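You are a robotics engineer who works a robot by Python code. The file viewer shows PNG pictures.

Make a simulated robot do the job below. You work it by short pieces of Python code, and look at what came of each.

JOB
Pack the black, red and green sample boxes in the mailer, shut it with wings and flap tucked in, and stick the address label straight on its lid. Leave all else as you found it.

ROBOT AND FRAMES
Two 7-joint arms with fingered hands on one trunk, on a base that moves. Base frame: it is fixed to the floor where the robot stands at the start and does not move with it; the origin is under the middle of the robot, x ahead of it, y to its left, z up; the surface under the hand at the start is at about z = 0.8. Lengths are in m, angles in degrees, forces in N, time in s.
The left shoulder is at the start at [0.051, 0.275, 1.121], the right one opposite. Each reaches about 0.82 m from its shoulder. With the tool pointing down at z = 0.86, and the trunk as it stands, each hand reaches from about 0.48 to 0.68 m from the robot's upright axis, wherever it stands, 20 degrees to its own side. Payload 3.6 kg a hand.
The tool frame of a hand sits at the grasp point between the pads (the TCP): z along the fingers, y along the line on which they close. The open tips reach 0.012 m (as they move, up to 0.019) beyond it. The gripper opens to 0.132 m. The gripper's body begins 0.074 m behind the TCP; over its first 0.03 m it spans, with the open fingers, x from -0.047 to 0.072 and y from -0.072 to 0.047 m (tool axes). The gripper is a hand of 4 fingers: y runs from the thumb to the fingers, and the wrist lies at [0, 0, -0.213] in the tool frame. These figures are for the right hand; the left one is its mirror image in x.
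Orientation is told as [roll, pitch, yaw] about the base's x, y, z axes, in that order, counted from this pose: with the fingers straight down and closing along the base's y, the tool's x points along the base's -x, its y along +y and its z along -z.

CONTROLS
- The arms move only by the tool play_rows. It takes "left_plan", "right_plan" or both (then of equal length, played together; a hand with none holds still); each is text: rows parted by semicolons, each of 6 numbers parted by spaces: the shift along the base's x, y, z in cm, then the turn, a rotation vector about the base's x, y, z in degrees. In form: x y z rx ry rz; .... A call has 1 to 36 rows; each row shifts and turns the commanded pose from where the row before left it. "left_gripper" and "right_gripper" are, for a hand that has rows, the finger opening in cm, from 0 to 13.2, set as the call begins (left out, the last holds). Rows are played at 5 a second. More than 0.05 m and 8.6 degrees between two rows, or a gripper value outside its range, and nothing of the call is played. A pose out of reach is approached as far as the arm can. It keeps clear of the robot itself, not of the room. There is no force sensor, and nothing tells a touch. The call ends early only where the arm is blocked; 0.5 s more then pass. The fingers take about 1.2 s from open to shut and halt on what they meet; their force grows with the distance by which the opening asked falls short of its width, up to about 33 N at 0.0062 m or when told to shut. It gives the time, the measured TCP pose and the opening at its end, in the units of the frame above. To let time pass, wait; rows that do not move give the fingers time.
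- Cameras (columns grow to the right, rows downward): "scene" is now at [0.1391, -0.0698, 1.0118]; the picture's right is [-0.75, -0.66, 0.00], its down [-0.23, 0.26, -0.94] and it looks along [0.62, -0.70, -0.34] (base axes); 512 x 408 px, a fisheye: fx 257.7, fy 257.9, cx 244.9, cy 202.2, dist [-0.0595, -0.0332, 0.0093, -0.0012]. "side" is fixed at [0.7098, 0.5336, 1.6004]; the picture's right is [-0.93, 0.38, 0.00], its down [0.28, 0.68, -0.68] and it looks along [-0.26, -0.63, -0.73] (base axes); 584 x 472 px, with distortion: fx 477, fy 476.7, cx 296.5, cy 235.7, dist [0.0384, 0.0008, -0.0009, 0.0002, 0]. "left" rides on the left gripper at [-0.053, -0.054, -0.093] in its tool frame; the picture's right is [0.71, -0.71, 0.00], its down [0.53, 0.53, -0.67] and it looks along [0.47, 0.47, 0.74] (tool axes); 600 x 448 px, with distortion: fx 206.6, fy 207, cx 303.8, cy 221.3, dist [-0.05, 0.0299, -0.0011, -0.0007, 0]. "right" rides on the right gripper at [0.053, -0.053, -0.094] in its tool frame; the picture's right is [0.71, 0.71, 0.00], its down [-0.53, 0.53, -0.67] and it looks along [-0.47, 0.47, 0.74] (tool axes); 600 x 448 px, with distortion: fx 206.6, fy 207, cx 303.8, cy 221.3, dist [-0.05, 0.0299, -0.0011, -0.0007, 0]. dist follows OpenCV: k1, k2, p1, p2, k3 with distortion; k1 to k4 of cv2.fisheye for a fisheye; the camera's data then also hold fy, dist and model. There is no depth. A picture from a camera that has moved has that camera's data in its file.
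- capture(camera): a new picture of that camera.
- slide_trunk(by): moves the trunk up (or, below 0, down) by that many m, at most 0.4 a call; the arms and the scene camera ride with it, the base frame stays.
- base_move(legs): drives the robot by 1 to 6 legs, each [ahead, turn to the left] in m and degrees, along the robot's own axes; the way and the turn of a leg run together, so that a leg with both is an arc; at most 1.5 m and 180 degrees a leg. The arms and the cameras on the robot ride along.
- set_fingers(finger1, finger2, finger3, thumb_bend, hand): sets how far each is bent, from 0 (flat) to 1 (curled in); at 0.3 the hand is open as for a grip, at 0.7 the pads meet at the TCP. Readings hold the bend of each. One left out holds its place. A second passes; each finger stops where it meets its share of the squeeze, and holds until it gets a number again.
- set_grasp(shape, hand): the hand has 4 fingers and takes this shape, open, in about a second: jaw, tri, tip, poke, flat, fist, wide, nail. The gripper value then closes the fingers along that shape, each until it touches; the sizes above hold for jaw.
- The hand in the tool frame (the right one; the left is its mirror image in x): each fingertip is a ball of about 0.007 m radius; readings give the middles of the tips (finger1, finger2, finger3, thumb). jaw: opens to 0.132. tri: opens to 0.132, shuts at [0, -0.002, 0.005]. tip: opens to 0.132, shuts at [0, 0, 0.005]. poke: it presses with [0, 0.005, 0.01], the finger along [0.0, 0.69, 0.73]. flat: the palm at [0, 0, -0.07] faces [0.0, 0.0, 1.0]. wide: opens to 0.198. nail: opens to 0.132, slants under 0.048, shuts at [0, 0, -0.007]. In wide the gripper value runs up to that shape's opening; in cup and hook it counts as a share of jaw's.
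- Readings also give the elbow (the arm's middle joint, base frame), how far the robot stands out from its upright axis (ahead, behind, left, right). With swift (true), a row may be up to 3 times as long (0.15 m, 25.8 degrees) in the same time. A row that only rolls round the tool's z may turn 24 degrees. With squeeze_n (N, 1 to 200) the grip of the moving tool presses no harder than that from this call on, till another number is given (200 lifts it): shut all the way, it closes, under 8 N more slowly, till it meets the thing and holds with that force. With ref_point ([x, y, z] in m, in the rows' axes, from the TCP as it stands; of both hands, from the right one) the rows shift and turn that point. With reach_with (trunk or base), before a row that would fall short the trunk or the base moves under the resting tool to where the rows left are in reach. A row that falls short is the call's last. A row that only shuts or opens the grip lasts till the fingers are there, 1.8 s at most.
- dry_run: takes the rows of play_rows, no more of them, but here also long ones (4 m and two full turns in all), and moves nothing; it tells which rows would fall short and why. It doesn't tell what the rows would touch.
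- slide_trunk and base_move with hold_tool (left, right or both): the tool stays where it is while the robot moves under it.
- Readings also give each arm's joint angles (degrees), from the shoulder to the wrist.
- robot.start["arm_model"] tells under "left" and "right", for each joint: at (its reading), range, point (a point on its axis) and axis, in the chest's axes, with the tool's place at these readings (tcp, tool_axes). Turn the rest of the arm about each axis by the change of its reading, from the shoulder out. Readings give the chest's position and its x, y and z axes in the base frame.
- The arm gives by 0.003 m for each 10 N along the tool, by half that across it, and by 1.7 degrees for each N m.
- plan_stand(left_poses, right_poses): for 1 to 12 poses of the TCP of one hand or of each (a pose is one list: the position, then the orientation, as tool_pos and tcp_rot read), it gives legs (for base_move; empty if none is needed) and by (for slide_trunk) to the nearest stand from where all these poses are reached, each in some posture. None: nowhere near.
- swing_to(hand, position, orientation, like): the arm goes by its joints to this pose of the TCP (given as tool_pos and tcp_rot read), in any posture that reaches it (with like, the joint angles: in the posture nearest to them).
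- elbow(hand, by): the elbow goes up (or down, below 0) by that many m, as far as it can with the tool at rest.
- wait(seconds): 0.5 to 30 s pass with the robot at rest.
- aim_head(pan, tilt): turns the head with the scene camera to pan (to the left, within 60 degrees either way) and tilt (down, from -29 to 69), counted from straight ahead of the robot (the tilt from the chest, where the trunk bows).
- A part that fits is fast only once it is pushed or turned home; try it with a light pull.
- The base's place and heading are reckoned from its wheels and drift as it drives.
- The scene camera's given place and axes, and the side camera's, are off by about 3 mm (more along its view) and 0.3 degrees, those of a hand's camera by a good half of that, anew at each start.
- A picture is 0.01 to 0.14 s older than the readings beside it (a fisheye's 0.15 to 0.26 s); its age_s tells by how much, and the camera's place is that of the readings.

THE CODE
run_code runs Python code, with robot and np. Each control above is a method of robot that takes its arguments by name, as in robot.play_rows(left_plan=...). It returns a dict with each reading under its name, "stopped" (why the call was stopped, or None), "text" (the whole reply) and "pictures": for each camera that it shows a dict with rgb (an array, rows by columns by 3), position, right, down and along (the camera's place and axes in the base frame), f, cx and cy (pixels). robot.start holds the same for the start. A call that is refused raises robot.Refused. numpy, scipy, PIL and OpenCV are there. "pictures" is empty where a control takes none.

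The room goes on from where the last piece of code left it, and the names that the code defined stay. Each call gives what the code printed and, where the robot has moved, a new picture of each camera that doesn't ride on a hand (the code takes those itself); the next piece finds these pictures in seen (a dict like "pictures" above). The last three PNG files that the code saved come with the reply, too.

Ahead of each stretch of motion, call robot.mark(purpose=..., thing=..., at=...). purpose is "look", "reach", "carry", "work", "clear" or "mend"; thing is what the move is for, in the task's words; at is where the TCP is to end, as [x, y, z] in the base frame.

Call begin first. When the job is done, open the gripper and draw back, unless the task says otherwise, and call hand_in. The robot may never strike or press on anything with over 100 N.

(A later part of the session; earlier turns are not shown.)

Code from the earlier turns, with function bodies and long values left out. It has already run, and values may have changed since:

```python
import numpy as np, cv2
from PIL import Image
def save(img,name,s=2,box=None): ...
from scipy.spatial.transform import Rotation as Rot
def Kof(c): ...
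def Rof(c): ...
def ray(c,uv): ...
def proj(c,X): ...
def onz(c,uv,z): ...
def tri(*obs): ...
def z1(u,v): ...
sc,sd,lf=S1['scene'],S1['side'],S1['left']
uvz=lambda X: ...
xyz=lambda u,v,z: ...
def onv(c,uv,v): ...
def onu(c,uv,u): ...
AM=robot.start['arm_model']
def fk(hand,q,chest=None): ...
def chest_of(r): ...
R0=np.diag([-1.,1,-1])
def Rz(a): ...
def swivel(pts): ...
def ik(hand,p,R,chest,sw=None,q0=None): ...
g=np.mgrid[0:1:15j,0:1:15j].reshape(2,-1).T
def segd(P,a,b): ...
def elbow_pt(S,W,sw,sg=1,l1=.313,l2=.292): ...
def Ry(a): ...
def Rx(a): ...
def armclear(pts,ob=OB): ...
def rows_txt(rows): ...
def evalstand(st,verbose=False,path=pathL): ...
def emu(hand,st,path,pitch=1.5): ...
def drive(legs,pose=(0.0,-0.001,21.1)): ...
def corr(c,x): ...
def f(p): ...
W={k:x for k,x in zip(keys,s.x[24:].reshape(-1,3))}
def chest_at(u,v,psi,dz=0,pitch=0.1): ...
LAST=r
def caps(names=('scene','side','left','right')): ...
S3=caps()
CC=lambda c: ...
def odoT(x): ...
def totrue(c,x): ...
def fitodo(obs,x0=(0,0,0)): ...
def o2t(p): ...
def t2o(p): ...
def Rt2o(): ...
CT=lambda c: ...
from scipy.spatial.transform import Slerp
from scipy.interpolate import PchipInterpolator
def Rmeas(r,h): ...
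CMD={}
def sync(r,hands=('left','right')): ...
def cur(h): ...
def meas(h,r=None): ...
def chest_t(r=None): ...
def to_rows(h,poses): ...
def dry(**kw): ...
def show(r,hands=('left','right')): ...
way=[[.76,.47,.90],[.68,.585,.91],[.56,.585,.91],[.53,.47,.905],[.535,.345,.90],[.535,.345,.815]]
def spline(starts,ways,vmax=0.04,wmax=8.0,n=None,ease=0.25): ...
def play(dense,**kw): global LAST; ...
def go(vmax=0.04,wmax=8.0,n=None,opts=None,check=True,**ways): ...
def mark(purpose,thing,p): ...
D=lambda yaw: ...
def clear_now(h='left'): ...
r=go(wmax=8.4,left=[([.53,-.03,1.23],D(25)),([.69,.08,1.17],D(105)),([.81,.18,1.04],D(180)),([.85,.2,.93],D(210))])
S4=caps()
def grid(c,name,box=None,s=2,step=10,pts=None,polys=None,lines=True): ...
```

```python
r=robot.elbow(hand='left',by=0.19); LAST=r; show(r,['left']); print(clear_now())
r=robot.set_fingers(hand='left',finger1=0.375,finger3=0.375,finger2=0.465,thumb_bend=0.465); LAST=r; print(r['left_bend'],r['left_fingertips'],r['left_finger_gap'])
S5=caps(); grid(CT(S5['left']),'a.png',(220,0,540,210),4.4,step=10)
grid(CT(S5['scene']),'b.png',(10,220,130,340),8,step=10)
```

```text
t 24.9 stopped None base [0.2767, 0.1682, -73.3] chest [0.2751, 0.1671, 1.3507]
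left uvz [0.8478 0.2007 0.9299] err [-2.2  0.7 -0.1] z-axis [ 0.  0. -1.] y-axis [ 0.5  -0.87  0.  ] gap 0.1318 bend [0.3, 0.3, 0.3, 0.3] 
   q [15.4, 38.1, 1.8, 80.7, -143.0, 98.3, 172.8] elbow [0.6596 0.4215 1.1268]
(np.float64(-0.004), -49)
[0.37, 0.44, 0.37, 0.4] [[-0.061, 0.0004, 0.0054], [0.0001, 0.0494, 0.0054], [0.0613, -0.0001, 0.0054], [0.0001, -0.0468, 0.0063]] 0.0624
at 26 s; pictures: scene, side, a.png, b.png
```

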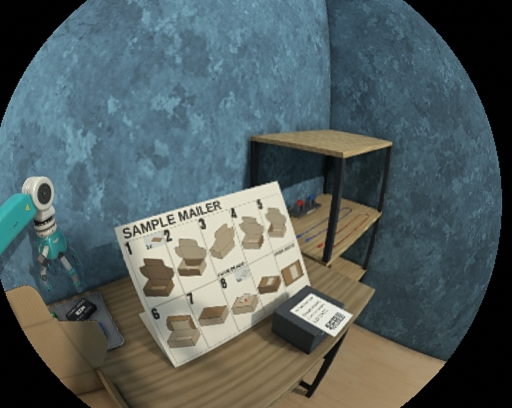

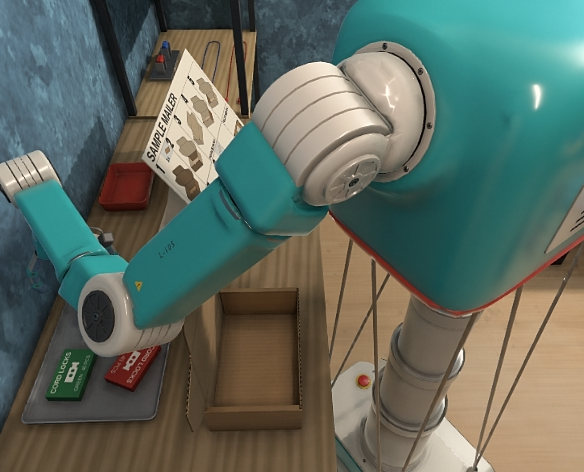

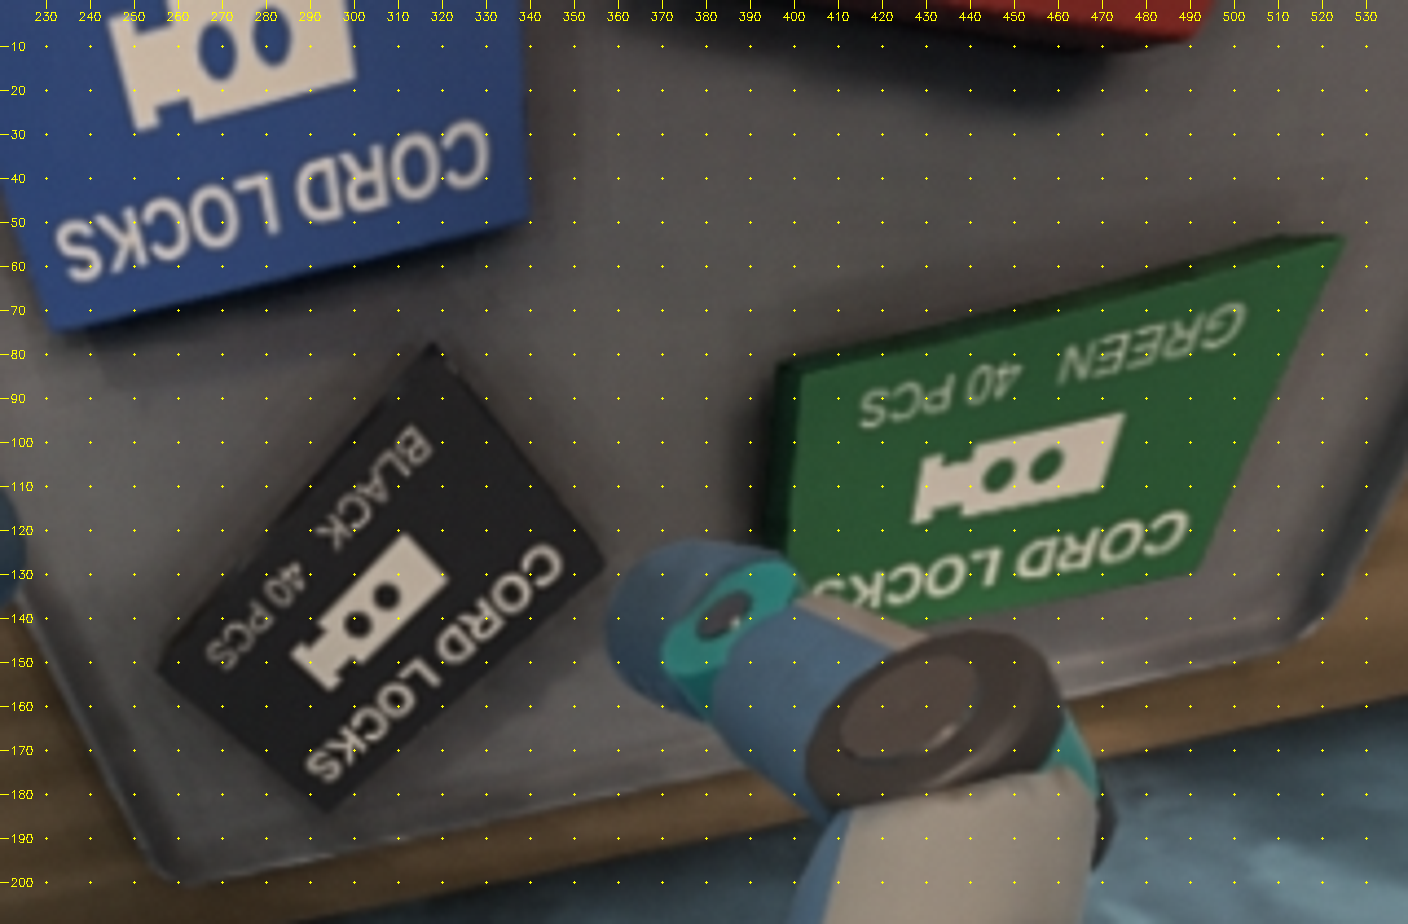

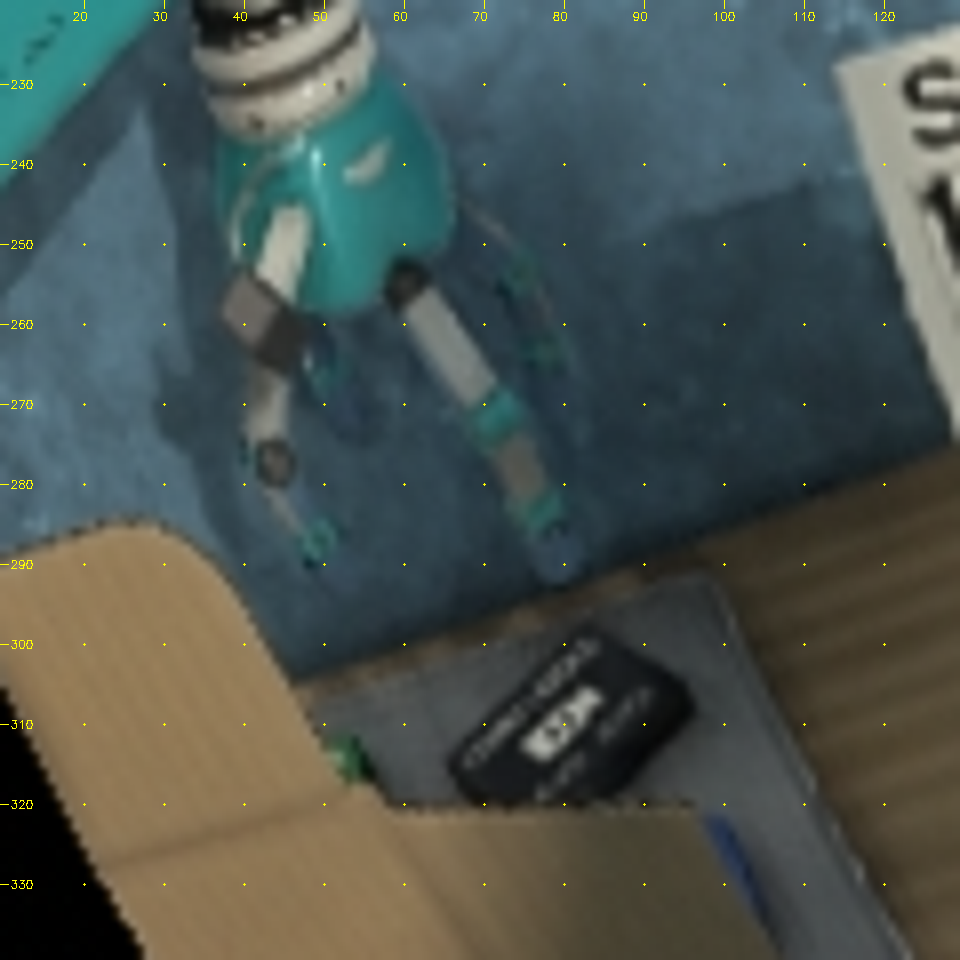

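```python
print(r['text'])
p,R=meas('left'); q=LAST['left_joint angles']
AM['left']['range'][6]=[-260,260]
for sw in (-49,-30,-10,10,30,50):
    q,e,pts,sv=ik('left',p,R,chest_t(),sw,q0=q); print(q.round(),'e%.3f sw%.0f c%.3f'%(e,sv,armclear(pts)),pts[3])
AM['left']['range'][6]=[-172,172]
c=CT(S5['left']); s_=CT(sd)
for n,a,b in [('green near-left',(525.5,53.3),(78.5,396.7)),('green near-right',(402.3,84),(95,349.5)),('green far-left',(491.3,129),(44.7,396.2)),('black 1',(357.3,128),(87,330.5)),('black 2',(294,184.3),(74.5,297.5)),('black 3',(255,151.5),(102,285.3)),('black 4',(318.5,79.5),(116.5,317.5)),('blue',(231,75.5),(135,287.3)),('blue',(340,49),(121.5,326))]:
    X,e=tri((c,a),(s_,b)); print(n,uvz(X),e,uvz(onz(c,a,.8165)),uvz(onz(s_,b,.8165)))
for z in (.8,.803,.806): print(uvz(onz(c,(396.5,82),z)),uvz(onz(c,(510,52.7),z)))
```

```text
clock: 26.2
left_tool_pos: [0.8746, -0.0908, 0.9299]
left_tcp_rot: [0.0, 0.1, -168.0]
left_finger_gap: 0.0624
left_shape: fingers
left_bend: [0.37, 0.44, 0.37, 0.4]
left_fingertips: [[-0.061, 0.0004, 0.0054], [0.0001, 0.0494, 0.0054], [0.0613, -0.0001, 0.0054], [0.0001, -0.0468, 0.0063]]
left_joint angles: [15.4, 38.1, 1.8, 80.7, -143.0, 98.3, 172.8]
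left_elbow: [0.7638, 0.1774, 1.1268]
right_tool_pos: [-0.0025, -0.2106, 1.27]
right_tcp_rot: [0.1, 0.3, -73.4]
right_finger_gap: 0.1317
right_shape: jaw
right_bend: [0.3, 0.3, 0.3, 0.3]
right_fingertips: [[0.0722, -0.0006, 0.0049], [0.0002, 0.0726, 0.0053], [-0.0717, 0.0001, 0.0052], [-0.0003, -0.0727, 0.005]]
right_joint angles: [42.6, 99.9, -18.5, 132.4, -65.7, 98.2, 141.6]
right_elbow: [-0.2569, -0.0828, 1.4316]
trunk travel left (down, up): [-0.628, 0.048]
robot x, y, heading: [0.2767, 0.1682, -73.3]
stands out: [0.489, 0.25, 0.575, 0.652]
chest position: [0.2751, 0.1671, 1.3507]
chest axes: [[0.2857, -0.9583, -0.0012], [0.9583, 0.2857, 0.0], [0.0004, -0.0012, 1.0]]
head pan, tilt: [12.0, 22.0]
[  16.   38.    2.   80. -143.   98.  173.] e0.000 sw-49 c-0.004 [0.6587 0.4192 1.1251]
[  17.   50.  -14.   80. -128.   89.  182.] e0.000 sw-30 c0.046 [0.6911 0.4431 1.1644]
[  23.   61.  -33.   81. -114.   78.  189.] e0.000 sw-10 c0.104 [0.7216 0.4509 1.2151]
[  35.   70.  -58.   81. -101.   65.  193.] e0.000 sw10 c0.145 [0.7453 0.4395 1.27  ]
[ 55.  73. -90.  82. -88.  51. 195.] e0.000 sw30 c0.145 [0.7593 0.4091 1.323 ]
[  74.   70. -122.   81.  -71.   37.  191.] e0.000 sw50 c0.145 [0.7613 0.3635 1.3659]
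green near-left [0.8346 0.3817 0.8188] [1.1, 1.1] [0.8341 0.383  0.8165] [0.8369 0.3806 0.8165]
green near-right [0.8298 0.2929 0.8184] [1.9, 1.9] [0.8284 0.2929 0.8165] [0.8327 0.2918 0.8165]
green far-left [0.8904 0.3787 0.8187] [1.8, 1.8] [0.8896 0.3797 0.8165] [0.8937 0.3772 0.8165]
black 1 [0.8562 0.2519 0.8179] [1.1, 1.1] [0.8555 0.2519 0.8165] [0.858  0.251  0.8165]
black 2 [0.9021 0.1739 0.8165] [0.8, 0.8] [0.9011 0.1741 0.8165] [0.903  0.1736 0.8165]
black 3 [0.8529 0.1476 0.82  ] [1.8, 1.8] [0.8523 0.146  0.8165] [0.8565 0.1451 0.8165]
black 4 [0.8082 0.2242 0.8171] [1.2, 1.2] [0.8072 0.2237 0.8165] [0.8096 0.2241 0.8165]
blue [0.7862 0.1555 0.8212] [1.1, 1.1] [0.7856 0.1533 0.8165] [0.7888 0.1527 0.8165]
blue [0.7932 0.2447 0.819 ] [1.7, 1.7] [0.7919 0.2443 0.8165] [0.7958 0.2436 0.8165]
[0.8294 0.2935 0.8   ] [0.8342 0.384  0.8   ]
[0.8287 0.2925 0.803 ] [0.8334 0.3818 0.803 ]
[0.8281 0.2915 0.806 ] [0.8327 0.3796 0.806 ]
at 26 s; pictures: none, as the robot has not moved
```

```python
OB=np.vstack([np.c_[np.full(len(g),.609),.222+g[:,0]*.207,.88+g[:,1]*.21],np.c_[np.full(len(g),.609),.155+g[:,0]*.34,.9+g[:,1]*.092],np.c_[.58+g[:,1]*.155,-.37+g[:,0]*.425,.8+g[:,1]*.27]])
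def armclear(pts,ob=None):
    ob=OB if ob is None else ob
    return min(segd(ob,pts[1],pts[3])-.048,segd(ob,pts[3],pts[5])-.042,np.linalg.norm(ob-pts[3],axis=1).min()-.066,np.linalg.norm(ob-pts[5],axis=1).min()-.048)
cp,cR=chest_t()
AM['left']['range'][6]=[-400,400]; AM['left']['range'][4]=[-400,400]
for dz in (0,0.04):
 for p in ([.53,.345,.815],[.53,.345,.90],[.57,.575,.905],[.7615,.316,.812]):
  print(dz,p); q=[-30,50,-25,119,-150,65,90]
  for sw in (-60,-40,-20,0,20,40,60):
    q2,e,pts,sv=ik('left',np.array(p),D(90),(cp+[0,0,dz],cR),sw,q0=q); print('   ',q2.round(),'e%.3f sw%.0f c%.3f'%(e,sv,armclear(pts)),pts[3].round(2))
AM['left']['range'][6]=[-172,172]; AM['left']['range'][4]=[-164,164]
```

```text
0 [0.53, 0.345, 0.815]
    [ -37.   17.  -11.  120. -170.   81.   63.] e0.000 sw-60 c0.031 [0.4  0.59 1.1 ]
    [ -33.   33.  -23.  121. -165.   77.   81.] e0.000 sw-40 c0.031 [0.48 0.61 1.12]
    [ -24.   47.  -37.  121. -161.   72.   98.] e0.000 sw-20 c0.028 [0.56 0.61 1.14]
    [ -10.   59.  -57.  122. -159.   66.  116.] e0.000 sw-0 c-0.004 [0.63 0.58 1.17]
    [  10.   65.  -82.  122. -161.   60.  134.] e0.000 sw20 c-0.026 [0.69 0.52 1.2 ]
    [  31.   63. -108.  122. -164.   55.  154.] e0.000 sw40 c-0.031 [0.72 0.45 1.22]
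    [  48.   55. -130.  122. -170.   51.  174.] e0.000 sw60 c-0.030 [0.73 0.37 1.23]
0 [0.53, 0.345, 0.9]
    [ -39.   19.   -9.  138. -167.   96.   65.] e0.000 sw-60 c0.034 [0.4  0.6  1.11]
    [ -35.   36.  -18.  138. -160.   91.   83.] e0.000 sw-40 c0.034 [0.49 0.63 1.13]
    [ -27.   53.  -31.  139. -156.   84.  101.] e0.000 sw-20 c0.034 [0.57 0.63 1.17]
    [ -13.   66.  -49.  139. -154.   76.  118.] e0.000 sw-0 c0.025 [0.65 0.59 1.21]
    [  11.   74.  -78.  140. -156.   68.  136.] e0.000 sw20 c0.023 [0.71 0.53 1.24]
    [  38.   73. -110.  140. -161.   62.  154.] e0.000 sw40 c0.024 [0.74 0.46 1.27]
    [  59.   64. -135.  139. -168.   57.  174.] e0.000 sw60 c0.025 [0.75 0.38 1.29]
0 [0.57, 0.575, 0.905]
    [ -66.   90.  -26.  126. -175.   27.  126.] e0.001 sw87 c0.104 [0.63 0.66 1.39]
    [ -66.   90.  -26.  126. -175.   26.  126.] e0.001 sw87 c0.105 [0.63 0.66 1.39]
    [ -66.   90.  -26.  126. -176.   26.  126.] e0.001 sw87 c0.105 [0.63 0.66 1.39]
    [ -66.   91.  -26.  126. -176.   26.  127.] e0.001 sw87 c0.105 [0.63 0.66 1.39]
    [ -66.   91.  -26.  126. -176.   26.  127.] e0.001 sw87 c0.105 [0.63 0.66 1.39]
    [ -66.   91.  -26.  126. -176.   26.  127.] e0.000 sw87 c0.105 [0.63 0.66 1.39]
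    [ -66.   91.  -26.  126. -176.   26.  127.] e0.000 sw88 c0.106 [0.63 0.66 1.39]
0 [0.7615, 0.316, 0.812]
    [  -7.   20.   17.   89. -159.   88.   37.] e0.000 sw-60 c-0.036 [0.53 0.48 1.06]
    [  -9.   33.    2.   89. -146.   82.   50.] e0.000 sw-40 c-0.007 [0.57 0.52 1.09]
    [  -8.   46.  -13.   89. -135.   72.   62.] e0.000 sw-20 c0.026 [0.62 0.54 1.13]
    [  -2.   59.  -31.   90. -126.   61.   72.] e0.000 sw-0 c0.058 [0.66 0.54 1.18]
    [  10.   69.  -55.   90. -118.   49.   81.] e0.000 sw20 c0.087 [0.7  0.52 1.22]
    [  30.   74.  -86.   91. -112.   36.   91.] e0.000 sw40 c0.103 [0.74 0.47 1.27]
    [  52.   71. -118.   90. -110.   22.  102.] e0.000 sw60 c0.105 [0.75 0.42 1.3 ]
0.04 [0.53, 0.345, 0.815]
    [ -35.   16.  -12.  111. -171.   74.   62.] e0.000 sw-60 c0.031 [0.4  0.58 1.13]
    [ -31.   31.  -25.  112. -166.   71.   80.] e0.000 sw-40 c0.031 [0.48 0.6  1.15]
    [ -22.   44.  -40.  112. -162.   66.   97.] e0.000 sw-20 c0.029 [0.55 0.6  1.17]
    [  -9.   55.  -59.  113. -161.   61.  115.] e0.000 sw-0 c-0.001 [0.62 0.56 1.19]
    [   9.   60.  -83.  113. -162.   55.  134.] e0.000 sw20 c-0.018 [0.68 0.51 1.21]
    [  28.   58. -107.  113. -165.   51.  153.] e0.000 sw40 c-0.024 [0.71 0.44 1.23]
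    [  44.   51. -129.  113. -170.   47.  174.] e0.000 sw60 c-0.024 [0.72 0.37 1.24]
0.04 [0.53, 0.345, 0.9]
    [ -39.   18.  -10.  130. -169.   89.   64.] e0.000 sw-60 c0.034 [0.4  0.6  1.15]
    [ -34.   35.  -21.  130. -163.   84.   82.] e0.000 sw-40 c0.034 [0.48 0.62 1.17]
    [ -26.   50.  -34.  131. -159.   78.  100.] e0.000 sw-20 c0.034 [0.57 0.62 1.2 ]
    [ -12.   63.  -53.  131. -157.   71.  117.] e0.000 sw-0 c0.031 [0.64 0.59 1.23]
    [  10.   70.  -80.  132. -159.   65.  135.] e0.000 sw20 c0.027 [0.7  0.53 1.26]
    [  34.   68. -109.  132. -163.   59.  154.] e0.000 sw40 c0.027 [0.73 0.45 1.29]
    [  53.   60. -133.  131. -169.   55.  174.] e0.000 sw60 c0.028 [0.75 0.37 1.3 ]
0.04 [0.57, 0.575, 0.905]
    [ -66.   69.  -14.  119. -151.   33.   85.] e0.002 sw63 c0.104 [0.55 0.71 1.37]
    [ -66.   69.  -14.  119. -151.   33.   86.] e0.002 sw64 c0.104 [0.55 0.71 1.37]
    [ -66.   69.  -14.  119. -151.   33.   86.] e0.001 sw64 c0.104 [0.55 0.71 1.37]
    [ -66.   69.  -14.  119. -151.   33.   87.] e0.001 sw64 c0.105 [0.55 0.71 1.37]
    [ -66.   70.  -15.  119. -152.   32.   87.] e0.001 sw65 c0.105 [0.55 0.71 1.37]
    [ -66.   70.  -15.  119. -152.   32.   87.] e0.000 sw65 c0.105 [0.55 0.71 1.38]
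    [ -66.   70.  -15.  119. -152.   32.   88.] e0.000 sw65 c0.106 [0.55 0.71 1.38]
0.04 [0.7615, 0.316, 0.812]
    [  -6.   19.   16.   80. -160.   81.   36.] e0.000 sw-60 c-0.038 [0.53 0.47 1.1 ]
    [  -7.   31.    0.   80. -148.   75.   48.] e0.000 sw-40 c-0.015 [0.57 0.51 1.12]
    [  -6.   43.  -16.   80. -137.   67.   59.] e0.000 sw-20 c0.022 [0.61 0.53 1.16]
    [   0.   55.  -35.   81. -127.   57.   69.] e0.000 sw-0 c0.056 [0.66 0.52 1.2 ]
    [  11.   63.  -58.   81. -118.   45.   78.] e0.000 sw20 c0.085 [0.7  0.5  1.24]
    [  28.   67.  -86.   82. -111.   33.   87.] e0.000 sw40 c0.100 [0.73 0.46 1.27]
    [  45.   65. -115.   81. -106.   20.   97.] e0.000 sw60 c0.105 [0.74 0.41 1.3 ]
at 26 s; pictures: none, as the robot has not moved
```

```python
def rpy_of(R): return list(Rot.from_matrix(Rt2o()@R@R0.T).as_euler('xyz',degrees=True))
def simswing(h,q1,n=8):
    q0=np.array(LAST[h+'_joint angles'])
    for t in np.linspace(0,1,n):
        tcp,Rt,pts,_=fk(h,q0+(q1-q0)*t,chest_t()); print(tcp.round(3),Rt[:,2].round(2),'c%.3f'%armclear(pts))
pT=np.array([.854,.199,.90])
q1,e,pts,sv=ik('left',pT,D(120.4),chest_t(),5,q0=[30,68,-50,75,-104,65,100]); print(q1,e,sv)
simswing('left',q1)
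```

```text
[  31.6605   64.164   -53.1826   74.4571 -105.0535   65.4382   99.6361] 3.1171833622528598e-09 4.999729909066076
[0.848 0.202 0.932] [ 0. -0. -1.] c-0.005
[0.846 0.179 0.932] [ 0.02 -0.02 -1.  ] c0.016
[0.843 0.164 0.93 ] [ 0.02 -0.04 -1.  ] c0.036
[0.841 0.157 0.926] [ 0.02 -0.04 -1.  ] c0.056
[0.84  0.157 0.919] [ 0.02 -0.04 -1.  ] c0.075
[0.841 0.165 0.912] [ 0.01 -0.03 -1.  ] c0.094
[0.846 0.179 0.906] [ 0.   -0.02 -1.  ] c0.112
[0.854 0.199 0.9  ] [-0.  0. -1.] c0.130
at 26 s; pictures: none, as the robot has not moved
```

```python
mark('mend','black sample box',pT)
r=robot.swing_to(hand='left',position=[float(x) for x in t2o(pT)],orientation=[float(x) for x in rpy_of(D(120.4))],like=[float(x) for x in q1]); LAST=r
if r['stopped']: sync(r,['left'])
else: CMD['left']=(t2o(pT),Rt2o()@D(120.4))
show(r,['left']); print(clear_now(),r['left_fingertips'])
S6=caps(); 
def rect(c,yaw,l,w,z):
    a=Rz(yaw)[:,0]*l/2; b=Rz(yaw)[:,1]*w/2; c=np.array([c[0],c[1],z]); return [xyz(*p) for p in (c+a+b,c+a-b,c-a-b,c-a+b,c+a+b)]
grid(CT(S6['left']),'a.png',(100,0,540,330),3,step=10,polys=[rect([.854,.199],120.4,.09,.055,.818)],lines=False)
grid(CT(S6['scene']),'b.png',(20,230,140,350),8,step=10)
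```

```text
t 28.3 stopped None base [0.2767, 0.1682, -73.3] chest [0.2758, 0.1667, 1.3502]
left uvz [0.8545 0.1995 0.9   ] err [0.5 0.5 0. ] z-axis [-0. -0. -1.] y-axis [-0.86 -0.51  0.  ] gap 0.0617 bend [0.37, 0.46, 0.37, 0.44] 
   q [31.6, 64.7, -53.1, 75.2, -104.7, 65.6, 99.8] elbow [0.7379 0.4335 1.2417]
(np.float64(0.132), 5) [[-0.061, 0.0004, 0.0054], [0.0002, 0.0455, 0.006], [0.0613, -0.0001, 0.0054], [0.0001, -0.0461, 0.004]]
at 28 s; pictures: scene, side, a.png, b.png
```

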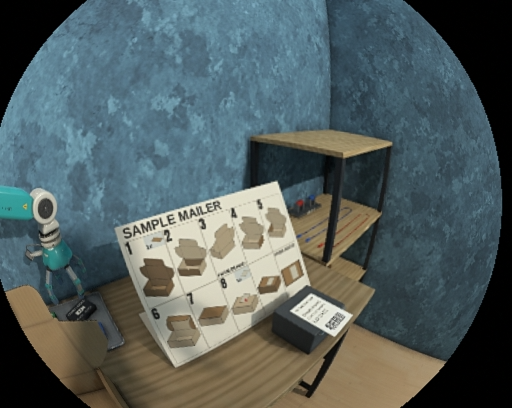

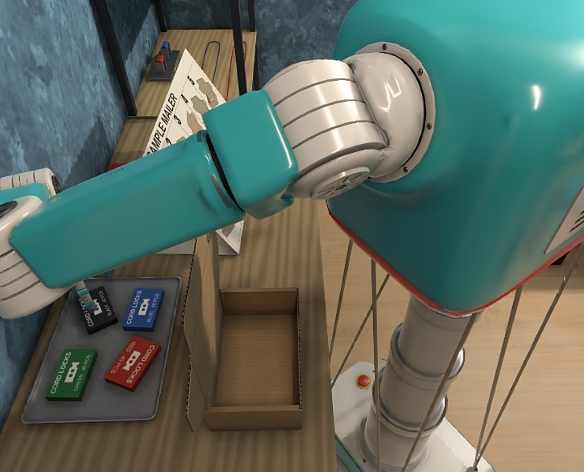

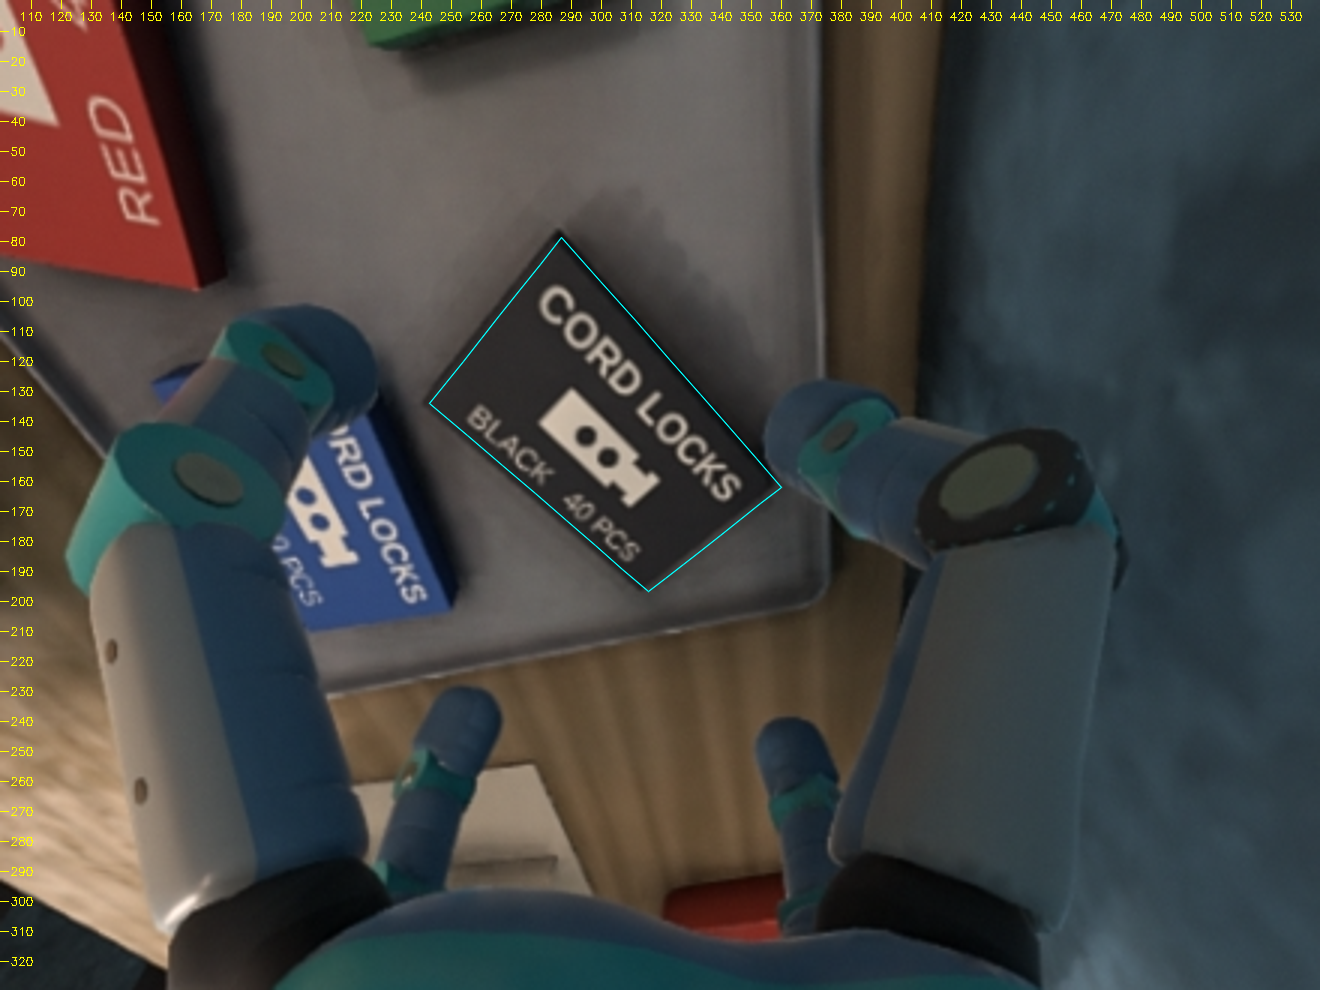

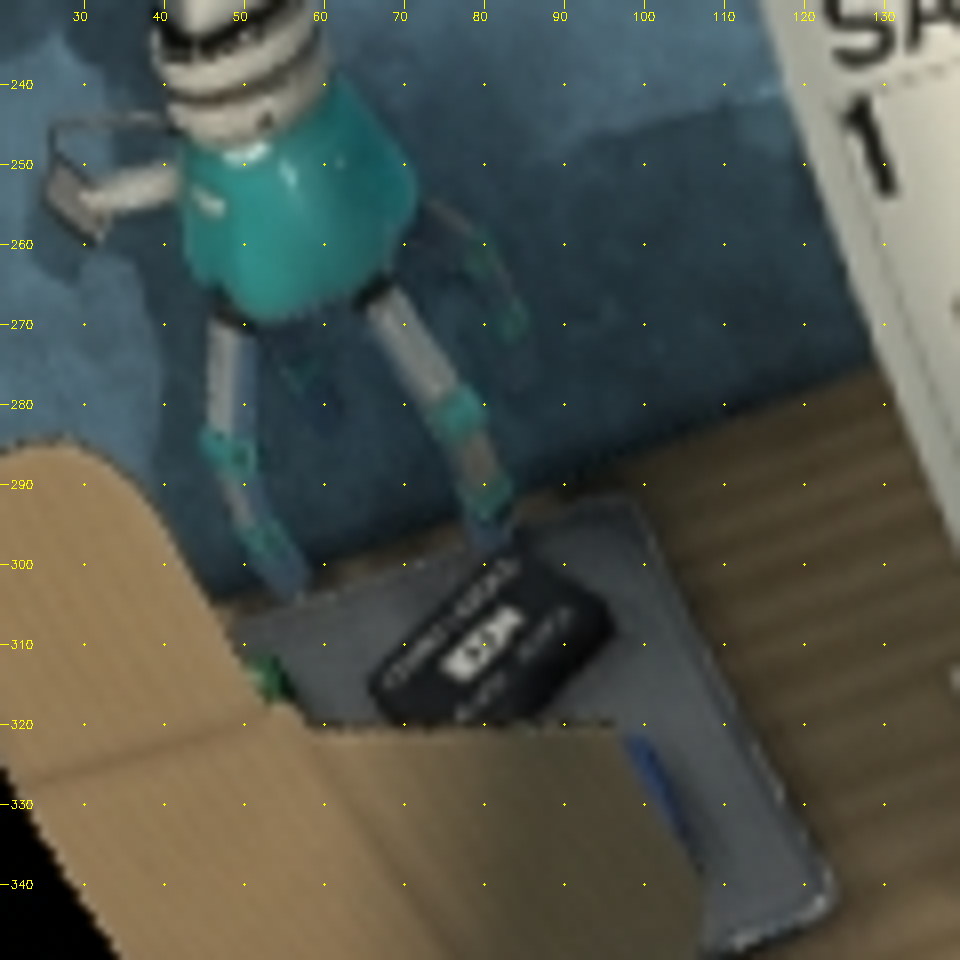

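```python
def toolcam(c,r,h):
    c=CC(c); p=np.array(r[h+'_tool_pos']); R=Rmeas(r,h); d=dict(c); d['position']=R.T@(c['position']-p)
    for k in('right','down','along'): d[k]=R.T@c[k]
    return d
TC=toolcam(S6['left'],LAST,'left'); print(TC['position'],TC['along'])
def onplane(c,uv,ax,val):
    d=ray(c,uv); o=c['position']; return o+d*(val-o[ax])/d[ax]
print('thumb b=.3',[onplane(TC,uv,0,-.008).round(4) for uv in [(426.5,161),(423.5,110)]])
print('thumb b=.465',[onplane(TC,uv,0,-.008).round(4) for uv in [(429,159),(379,144.5)]])
print('f1 b=.3',[onplane(TC,uv,1,-.008).round(4) for uv in [(176,161),(182,111)]])
print('f1 b=.375',[onplane(TC,uv,1,-.008).round(4) for uv in [(169.5,159),(194,119)]])
grid(TC,'a.png',(100,60,500,340),3.3,step=20,pts=LAST['left_fingertips'],lines=False)
```

```text
[-0.0514 -0.0512 -0.094 ] [0.4733 0.4731 0.7431]
thumb b=.3 [array([-0.008 , -0.0576, -0.0392]), array([-0.008 , -0.0679, -0.0141])]
thumb b=.465 [array([-0.008 , -0.0584, -0.039 ]), array([-0.008 , -0.0499, -0.0136])]
f1 b=.3 [array([-0.0585, -0.008 , -0.0408]), array([-0.0679, -0.008 , -0.0163])]
f1 b=.375 [array([-0.0599, -0.008 , -0.0417]), array([-0.0639, -0.008 , -0.0154])]
at 28 s; pictures: a.png
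```

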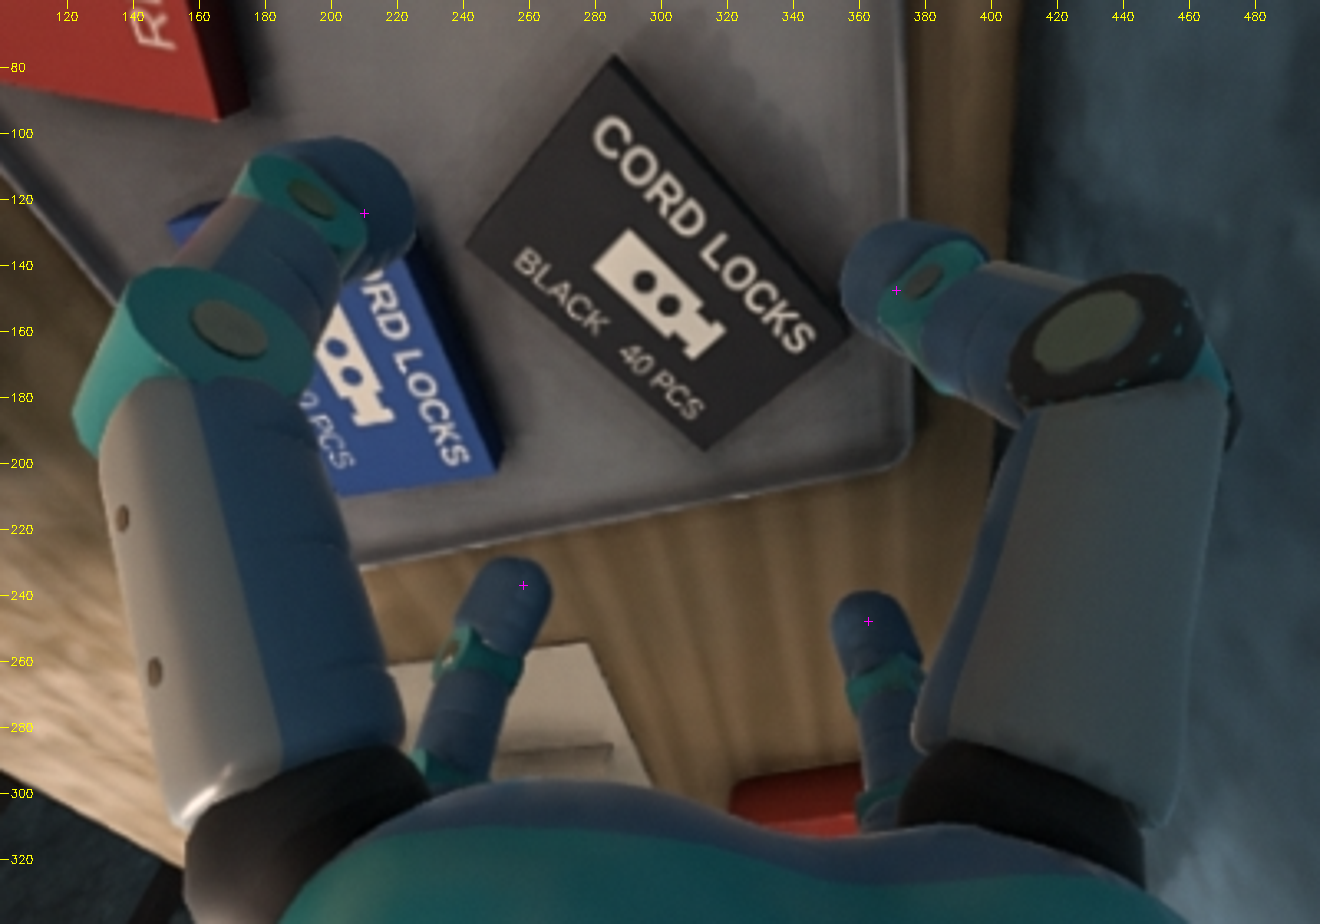

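```python
pK=np.array([.854,.199,.8175])
mark('reach','black sample box',pK)
r=go(vmax=0.025,left=[(pK,D(120.4))],opts=dict(squeeze_n=12)); show(r,['left']); print(clear_now())
S7=caps(('left','scene'))
grid(CT(S7['left']),'a.png',(100,60,500,340),3,step=20,polys=[rect([.854,.199],120.4,.09,.055,.818)],lines=False)
```

```text
t 29.6 stopped None base [0.2767, 0.1682, -73.3] chest [0.2757, 0.1668, 1.3504]
left uvz [0.8522 0.1994 0.817 ] err [-1.8  0.4 -0.5] z-axis [-0. -0. -1.] y-axis [-0.86 -0.51  0.  ] gap 0.0617 bend [0.37, 0.46, 0.37, 0.44] 
   q [30.9, 53.0, -55.3, 57.2, -106.5, 58.1, 92.0] elbow [0.714  0.3975 1.1932]
(np.float64(0.081), 4)
at 30 s; pictures: scene, side, a.png
```

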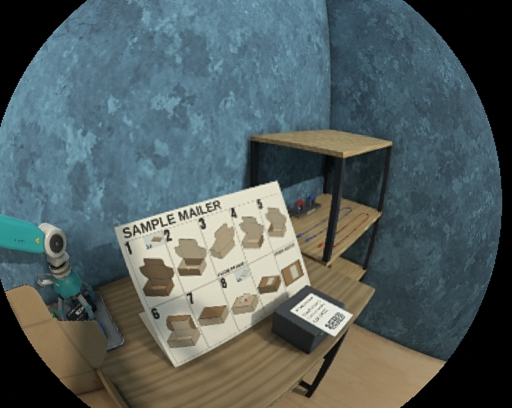

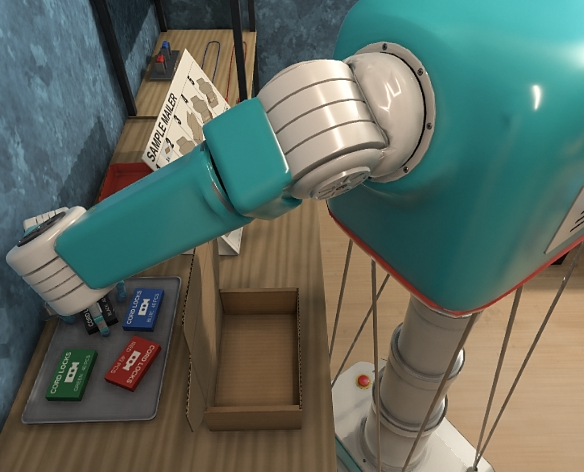

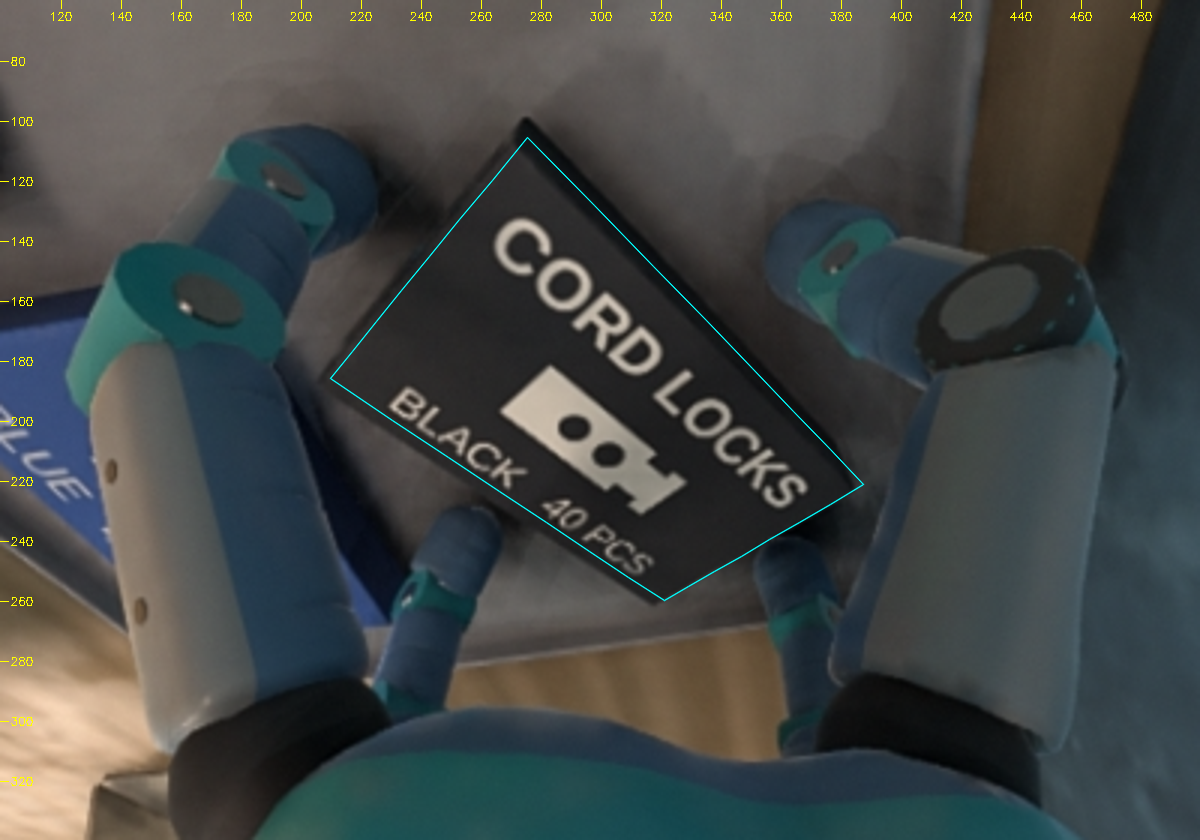

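```python
r=robot.set_fingers(hand='left',finger1=0.49,finger3=0.49,finger2=0.60,thumb_bend=0.60); LAST=r; print(r['left_bend'],r['left_fingertips'],r['left_finger_gap']); show(r,['left'])
def simpath(h,poses,sw,every=1):
    q=LAST[h+'_joint angles']
    for p,R in poses[::every]:
        q,e,pts,sv=ik(h,np.array(p),R,chest_t(),sw,q0=q); print(np.round(p,3),q.round(),'e%.3f sw%.0f c%.3f'%(e,sv,armclear(pts)),pts[3].round(2))
TL=lambda t,yaw=90: Ry(-t)@D(yaw)    # wrist leaning to the robot by t degrees
print(TL(8)[:,2])
out=[([.85,.198,.86],D(120.4)),([.80,.185,.96],D(110)),([.72,.165,1.025],D(98)),([.61,.135,1.032],D(90)),([.545,.165,1.01],D(90)),([.535,.25,.935],TL(3)),([.538,.335,.90],TL(6))]
simpath('left',out+[([.538,.335,.82],TL(6))],4)
print(dry(left=out+[([.538,.335,.82],TL(6))]))
for t in (0,6,10):
  for sw in (-25,-12,4): print(t,end=' '); simpath('left',[([.534+t*.0007,.34,.82],TL(t))],sw)
```

```text
[0.44, 0.52, 0.44, 0.58] [[-0.0492, -0.0003, 0.007], [-0.0002, 0.0359, 0.0069], [0.0505, -0.0002, 0.0077], [-0.0003, -0.0292, 0.0052]] 0.0423
t 30.9 stopped None base [0.2767, 0.1682, -73.3] chest [0.2757, 0.167, 1.3504]
left uvz [0.8545 0.2002 0.8189] err [0.5 1.2 1.4] z-axis [-0. -0. -1.] y-axis [-0.86 -0.51  0.  ] gap 0.0423 bend [0.44, 0.52, 0.44, 0.58] 
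   q [30.9, 53.2, -55.3, 57.5, -106.5, 58.1, 92.1] elbow [0.7164 0.4002 1.1974]
[ 0.1392  0.     -0.9903]
[0.85  0.198 0.86 ] [  31.   59.  -54.   68. -107.   62.   98.] e0.000 sw4 c0.106 [0.73 0.42 1.21]
[0.8   0.185 0.96 ] [  32.   71.  -51.   95. -106.   72.  104.] e0.000 sw4 c0.130 [0.74 0.45 1.27]
[0.72  0.165 1.025] [  40.   75.  -56.  114. -104.   78.  111.] e0.000 sw4 c0.145 [0.75 0.44 1.31]
[0.61  0.135 1.032] [  55.   67.  -72.  126. -108.   79.  127.] e0.000 sw4 c0.130 [0.76 0.37 1.31]
[0.545 0.165 1.01 ] [  57.   62.  -82.  136. -117.   78.  143.] e0.000 sw4 c0.108 [0.75 0.35 1.3 ]
[0.535 0.25  0.935] [  38.   64.  -88.  139. -142.   78.  146.] e0.000 sw4 c0.045 [0.74 0.42 1.24]
[0.538 0.335 0.9  ] [   3.   69.  -68.  140. -161.   79.  132.] e0.000 sw4 c0.025 [0.69 0.55 1.21]
[0.538 0.335 0.82 ] [   7.   62.  -77.  123. -164.   69.  134.] e0.004 sw7 c-0.022 [0.68 0.52 1.18]
left hand would fall short: row 8 (row 8: joint 5 at its end (1 is at the shoulder); short by 0.028 m and 0.0 degrees; another posture of the arm reaches the last pose; with reach_with the robot looks for a place from which the rows are in reach)
0 [0.534 0.34  0.82 ] [ -25.   45.  -34.  122. -161.   74.   95.] e0.000 sw-25 c0.027 [0.55 0.61 1.14]
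0 [0.534 0.34  0.82 ] [ -18.   53.  -45.  122. -159.   70.  106.] e0.000 sw-12 c0.010 [0.6  0.59 1.16]
0 [0.534 0.34  0.82 ] [  -5.   61.  -62.  123. -158.   65.  120.] e0.000 sw4 c-0.016 [0.65 0.56 1.18]
6 [0.538 0.34  0.82 ] [  -1.   60.  -67.  123. -164.   70.  127.] e0.006 sw2 c-0.015 [0.66 0.55 1.17]
6 [0.538 0.34  0.82 ] [   1.   61.  -70.  123. -164.   69.  129.] e0.005 sw4 c-0.018 [0.66 0.54 1.18]
6 [0.538 0.34  0.82 ] [   4.   62.  -74.  124. -164.   68.  131.] e0.005 sw7 c-0.021 [0.67 0.53 1.18]
10 [0.541 0.34  0.82 ] [  28.   60. -103.  123. -164.   69.  152.] e0.015 sw21 c-0.024 [0.71 0.45 1.2 ]
10 [0.541 0.34  0.82 ] [  31.   59. -106.  123. -164.   69.  155.] e0.015 sw24 c-0.025 [0.72 0.44 1.2 ]
10 [0.541 0.34  0.82 ] [  34.   58. -111.  123. -164.   68.  159.] e0.015 sw27 c-0.024 [0.72 0.42 1.2 ]
at 31 s; pictures: scene, side
```

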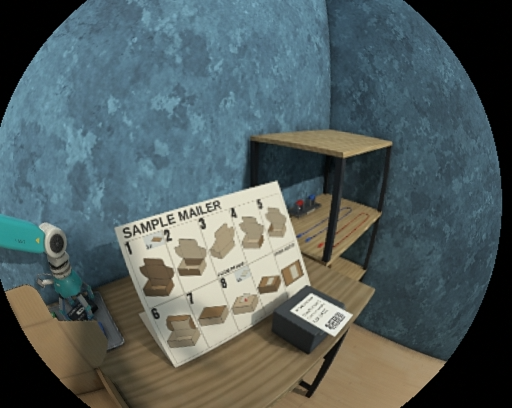

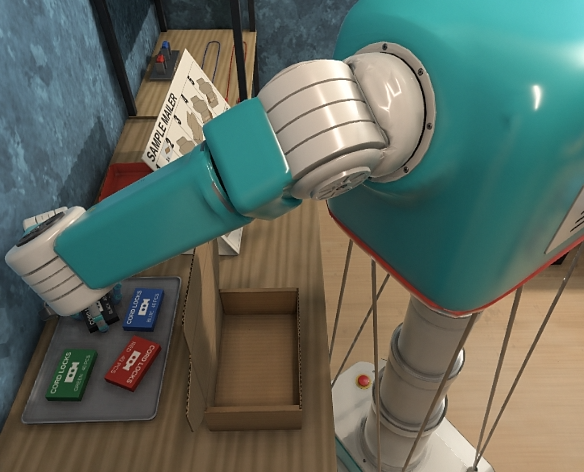

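```python
out=[([.852,.198,.85],D(116)),([.80,.185,.96],D(70)),([.72,.165,1.025],D(25)),([.61,.133,1.032],D(-25)),([.525,.15,1.005],D(-60)),([.52,.25,.925],D(-85)),([.53,.345,.90],D(-90))]
for sw in (-18,):
    simpath('left',[([.854,.199,.8175],D(120))]+out+[([.533,.345,.82],D(-90)),([.7615,.316,.817],D(-112)),([.861,.336,.817],D(-93))],sw)
q,e,pts,sv=ik('left',np.array([.854,.199,.8175]),D(120),chest_t(),-18,q0=LAST['left_joint angles']); print(pts[3],o2t(LAST['left_elbow']))
```

```text
[0.854 0.199 0.818] [  24.   45.  -32.   56. -123.   67.   86.] e0.000 sw-18 c0.038 [0.69 0.4  1.16]
[0.852 0.198 0.85 ] [  22.   49.  -30.   65. -123.   72.   86.] e0.000 sw-18 c0.049 [0.7  0.42 1.17]
[0.8   0.185 0.96 ] [  19.   59.  -26.   94. -119.   87.   57.] e0.000 sw-18 c0.088 [0.71 0.46 1.2 ]
[0.72  0.165 1.025] [  23.   62.  -28.  113. -114.   96.   31.] e0.000 sw-18 c0.110 [0.72 0.45 1.22]
[0.61  0.133 1.032] [  34.   56.  -45.  125. -115.   98.    5.] e0.000 sw-18 c0.110 [0.73 0.4  1.22]
[0.525 0.15  1.005] [  38.   51.  -61.  133. -123.   96.  -13.] e0.000 sw-18 c0.079 [0.72 0.36 1.2 ]
[0.52  0.25  0.925] [  13.   58.  -61.  137. -144.   88.  -46.] e0.000 sw-18 c0.023 [0.69 0.48 1.17]
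[0.53  0.345 0.9  ] [ -26.   54.  -33.  139. -156.   83.  -77.] e0.000 sw-18 c0.034 [0.58 0.62 1.17]
[0.533 0.345 0.82 ] [ -23.   49.  -38.  122. -160.   72.  -80.] e0.000 sw-18 c0.023 [0.57 0.61 1.15]
[0.762 0.316 0.817] [  -8.   48.  -14.   91. -134.   72. -139.] e0.000 sw-18 c0.030 [0.62 0.55 1.14]
[0.861 0.336 0.817] [   2.   50.  -11.   67. -126.   69. -138.] e0.000 sw-18 c0.042 [0.66 0.51 1.15]
[0.6891 0.4014 1.1556] [0.7164 0.4002 1.1974]
at 31 s; pictures: none, as the robot has not moved
```

```python
mark('carry','black sample box',[.533,.345,.82])
r=robot.elbow(hand='left',by=-0.04); LAST=r; print(clear_now())
r=go(wmax=8.3,left=out)
if r: show(r,['left']); print(clear_now(),r['left_fingertips'])
S8=caps()
MB=lambda: [[W['FLt'],W['FRt'],W['BRt'],W['BLt'],W['FLt']]]
grid(CT(S8['left']),'a.png',s=2.2,step=20,polys=MB(),lines=False)
```

```text
(np.float64(0.035), -20)
t 38.7 stopped None base [0.2767, 0.1682, -73.3] chest [0.2766, 0.168, 1.352]
left uvz [0.5298 0.3457 0.9013] err [-0.2  0.7  1.3] z-axis [ 0.    0.01 -1.  ] y-axis [ 1. -0. -0.] gap 0.0404 bend [0.44, 0.5, 0.44, 0.58] 
   q [14.0, 74.5, -81.6, 140.3, -156.7, 68.0, -42.2] elbow [0.7128 0.526  1.2475]
(np.float64(0.025), 22) [[-0.0492, -0.0003, 0.007], [0.0006, 0.0388, 0.0076], [0.0505, -0.0002, 0.0077], [-0.0002, -0.0254, 0.0057]]
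at 39 s; pictures: scene, side, a.png
```

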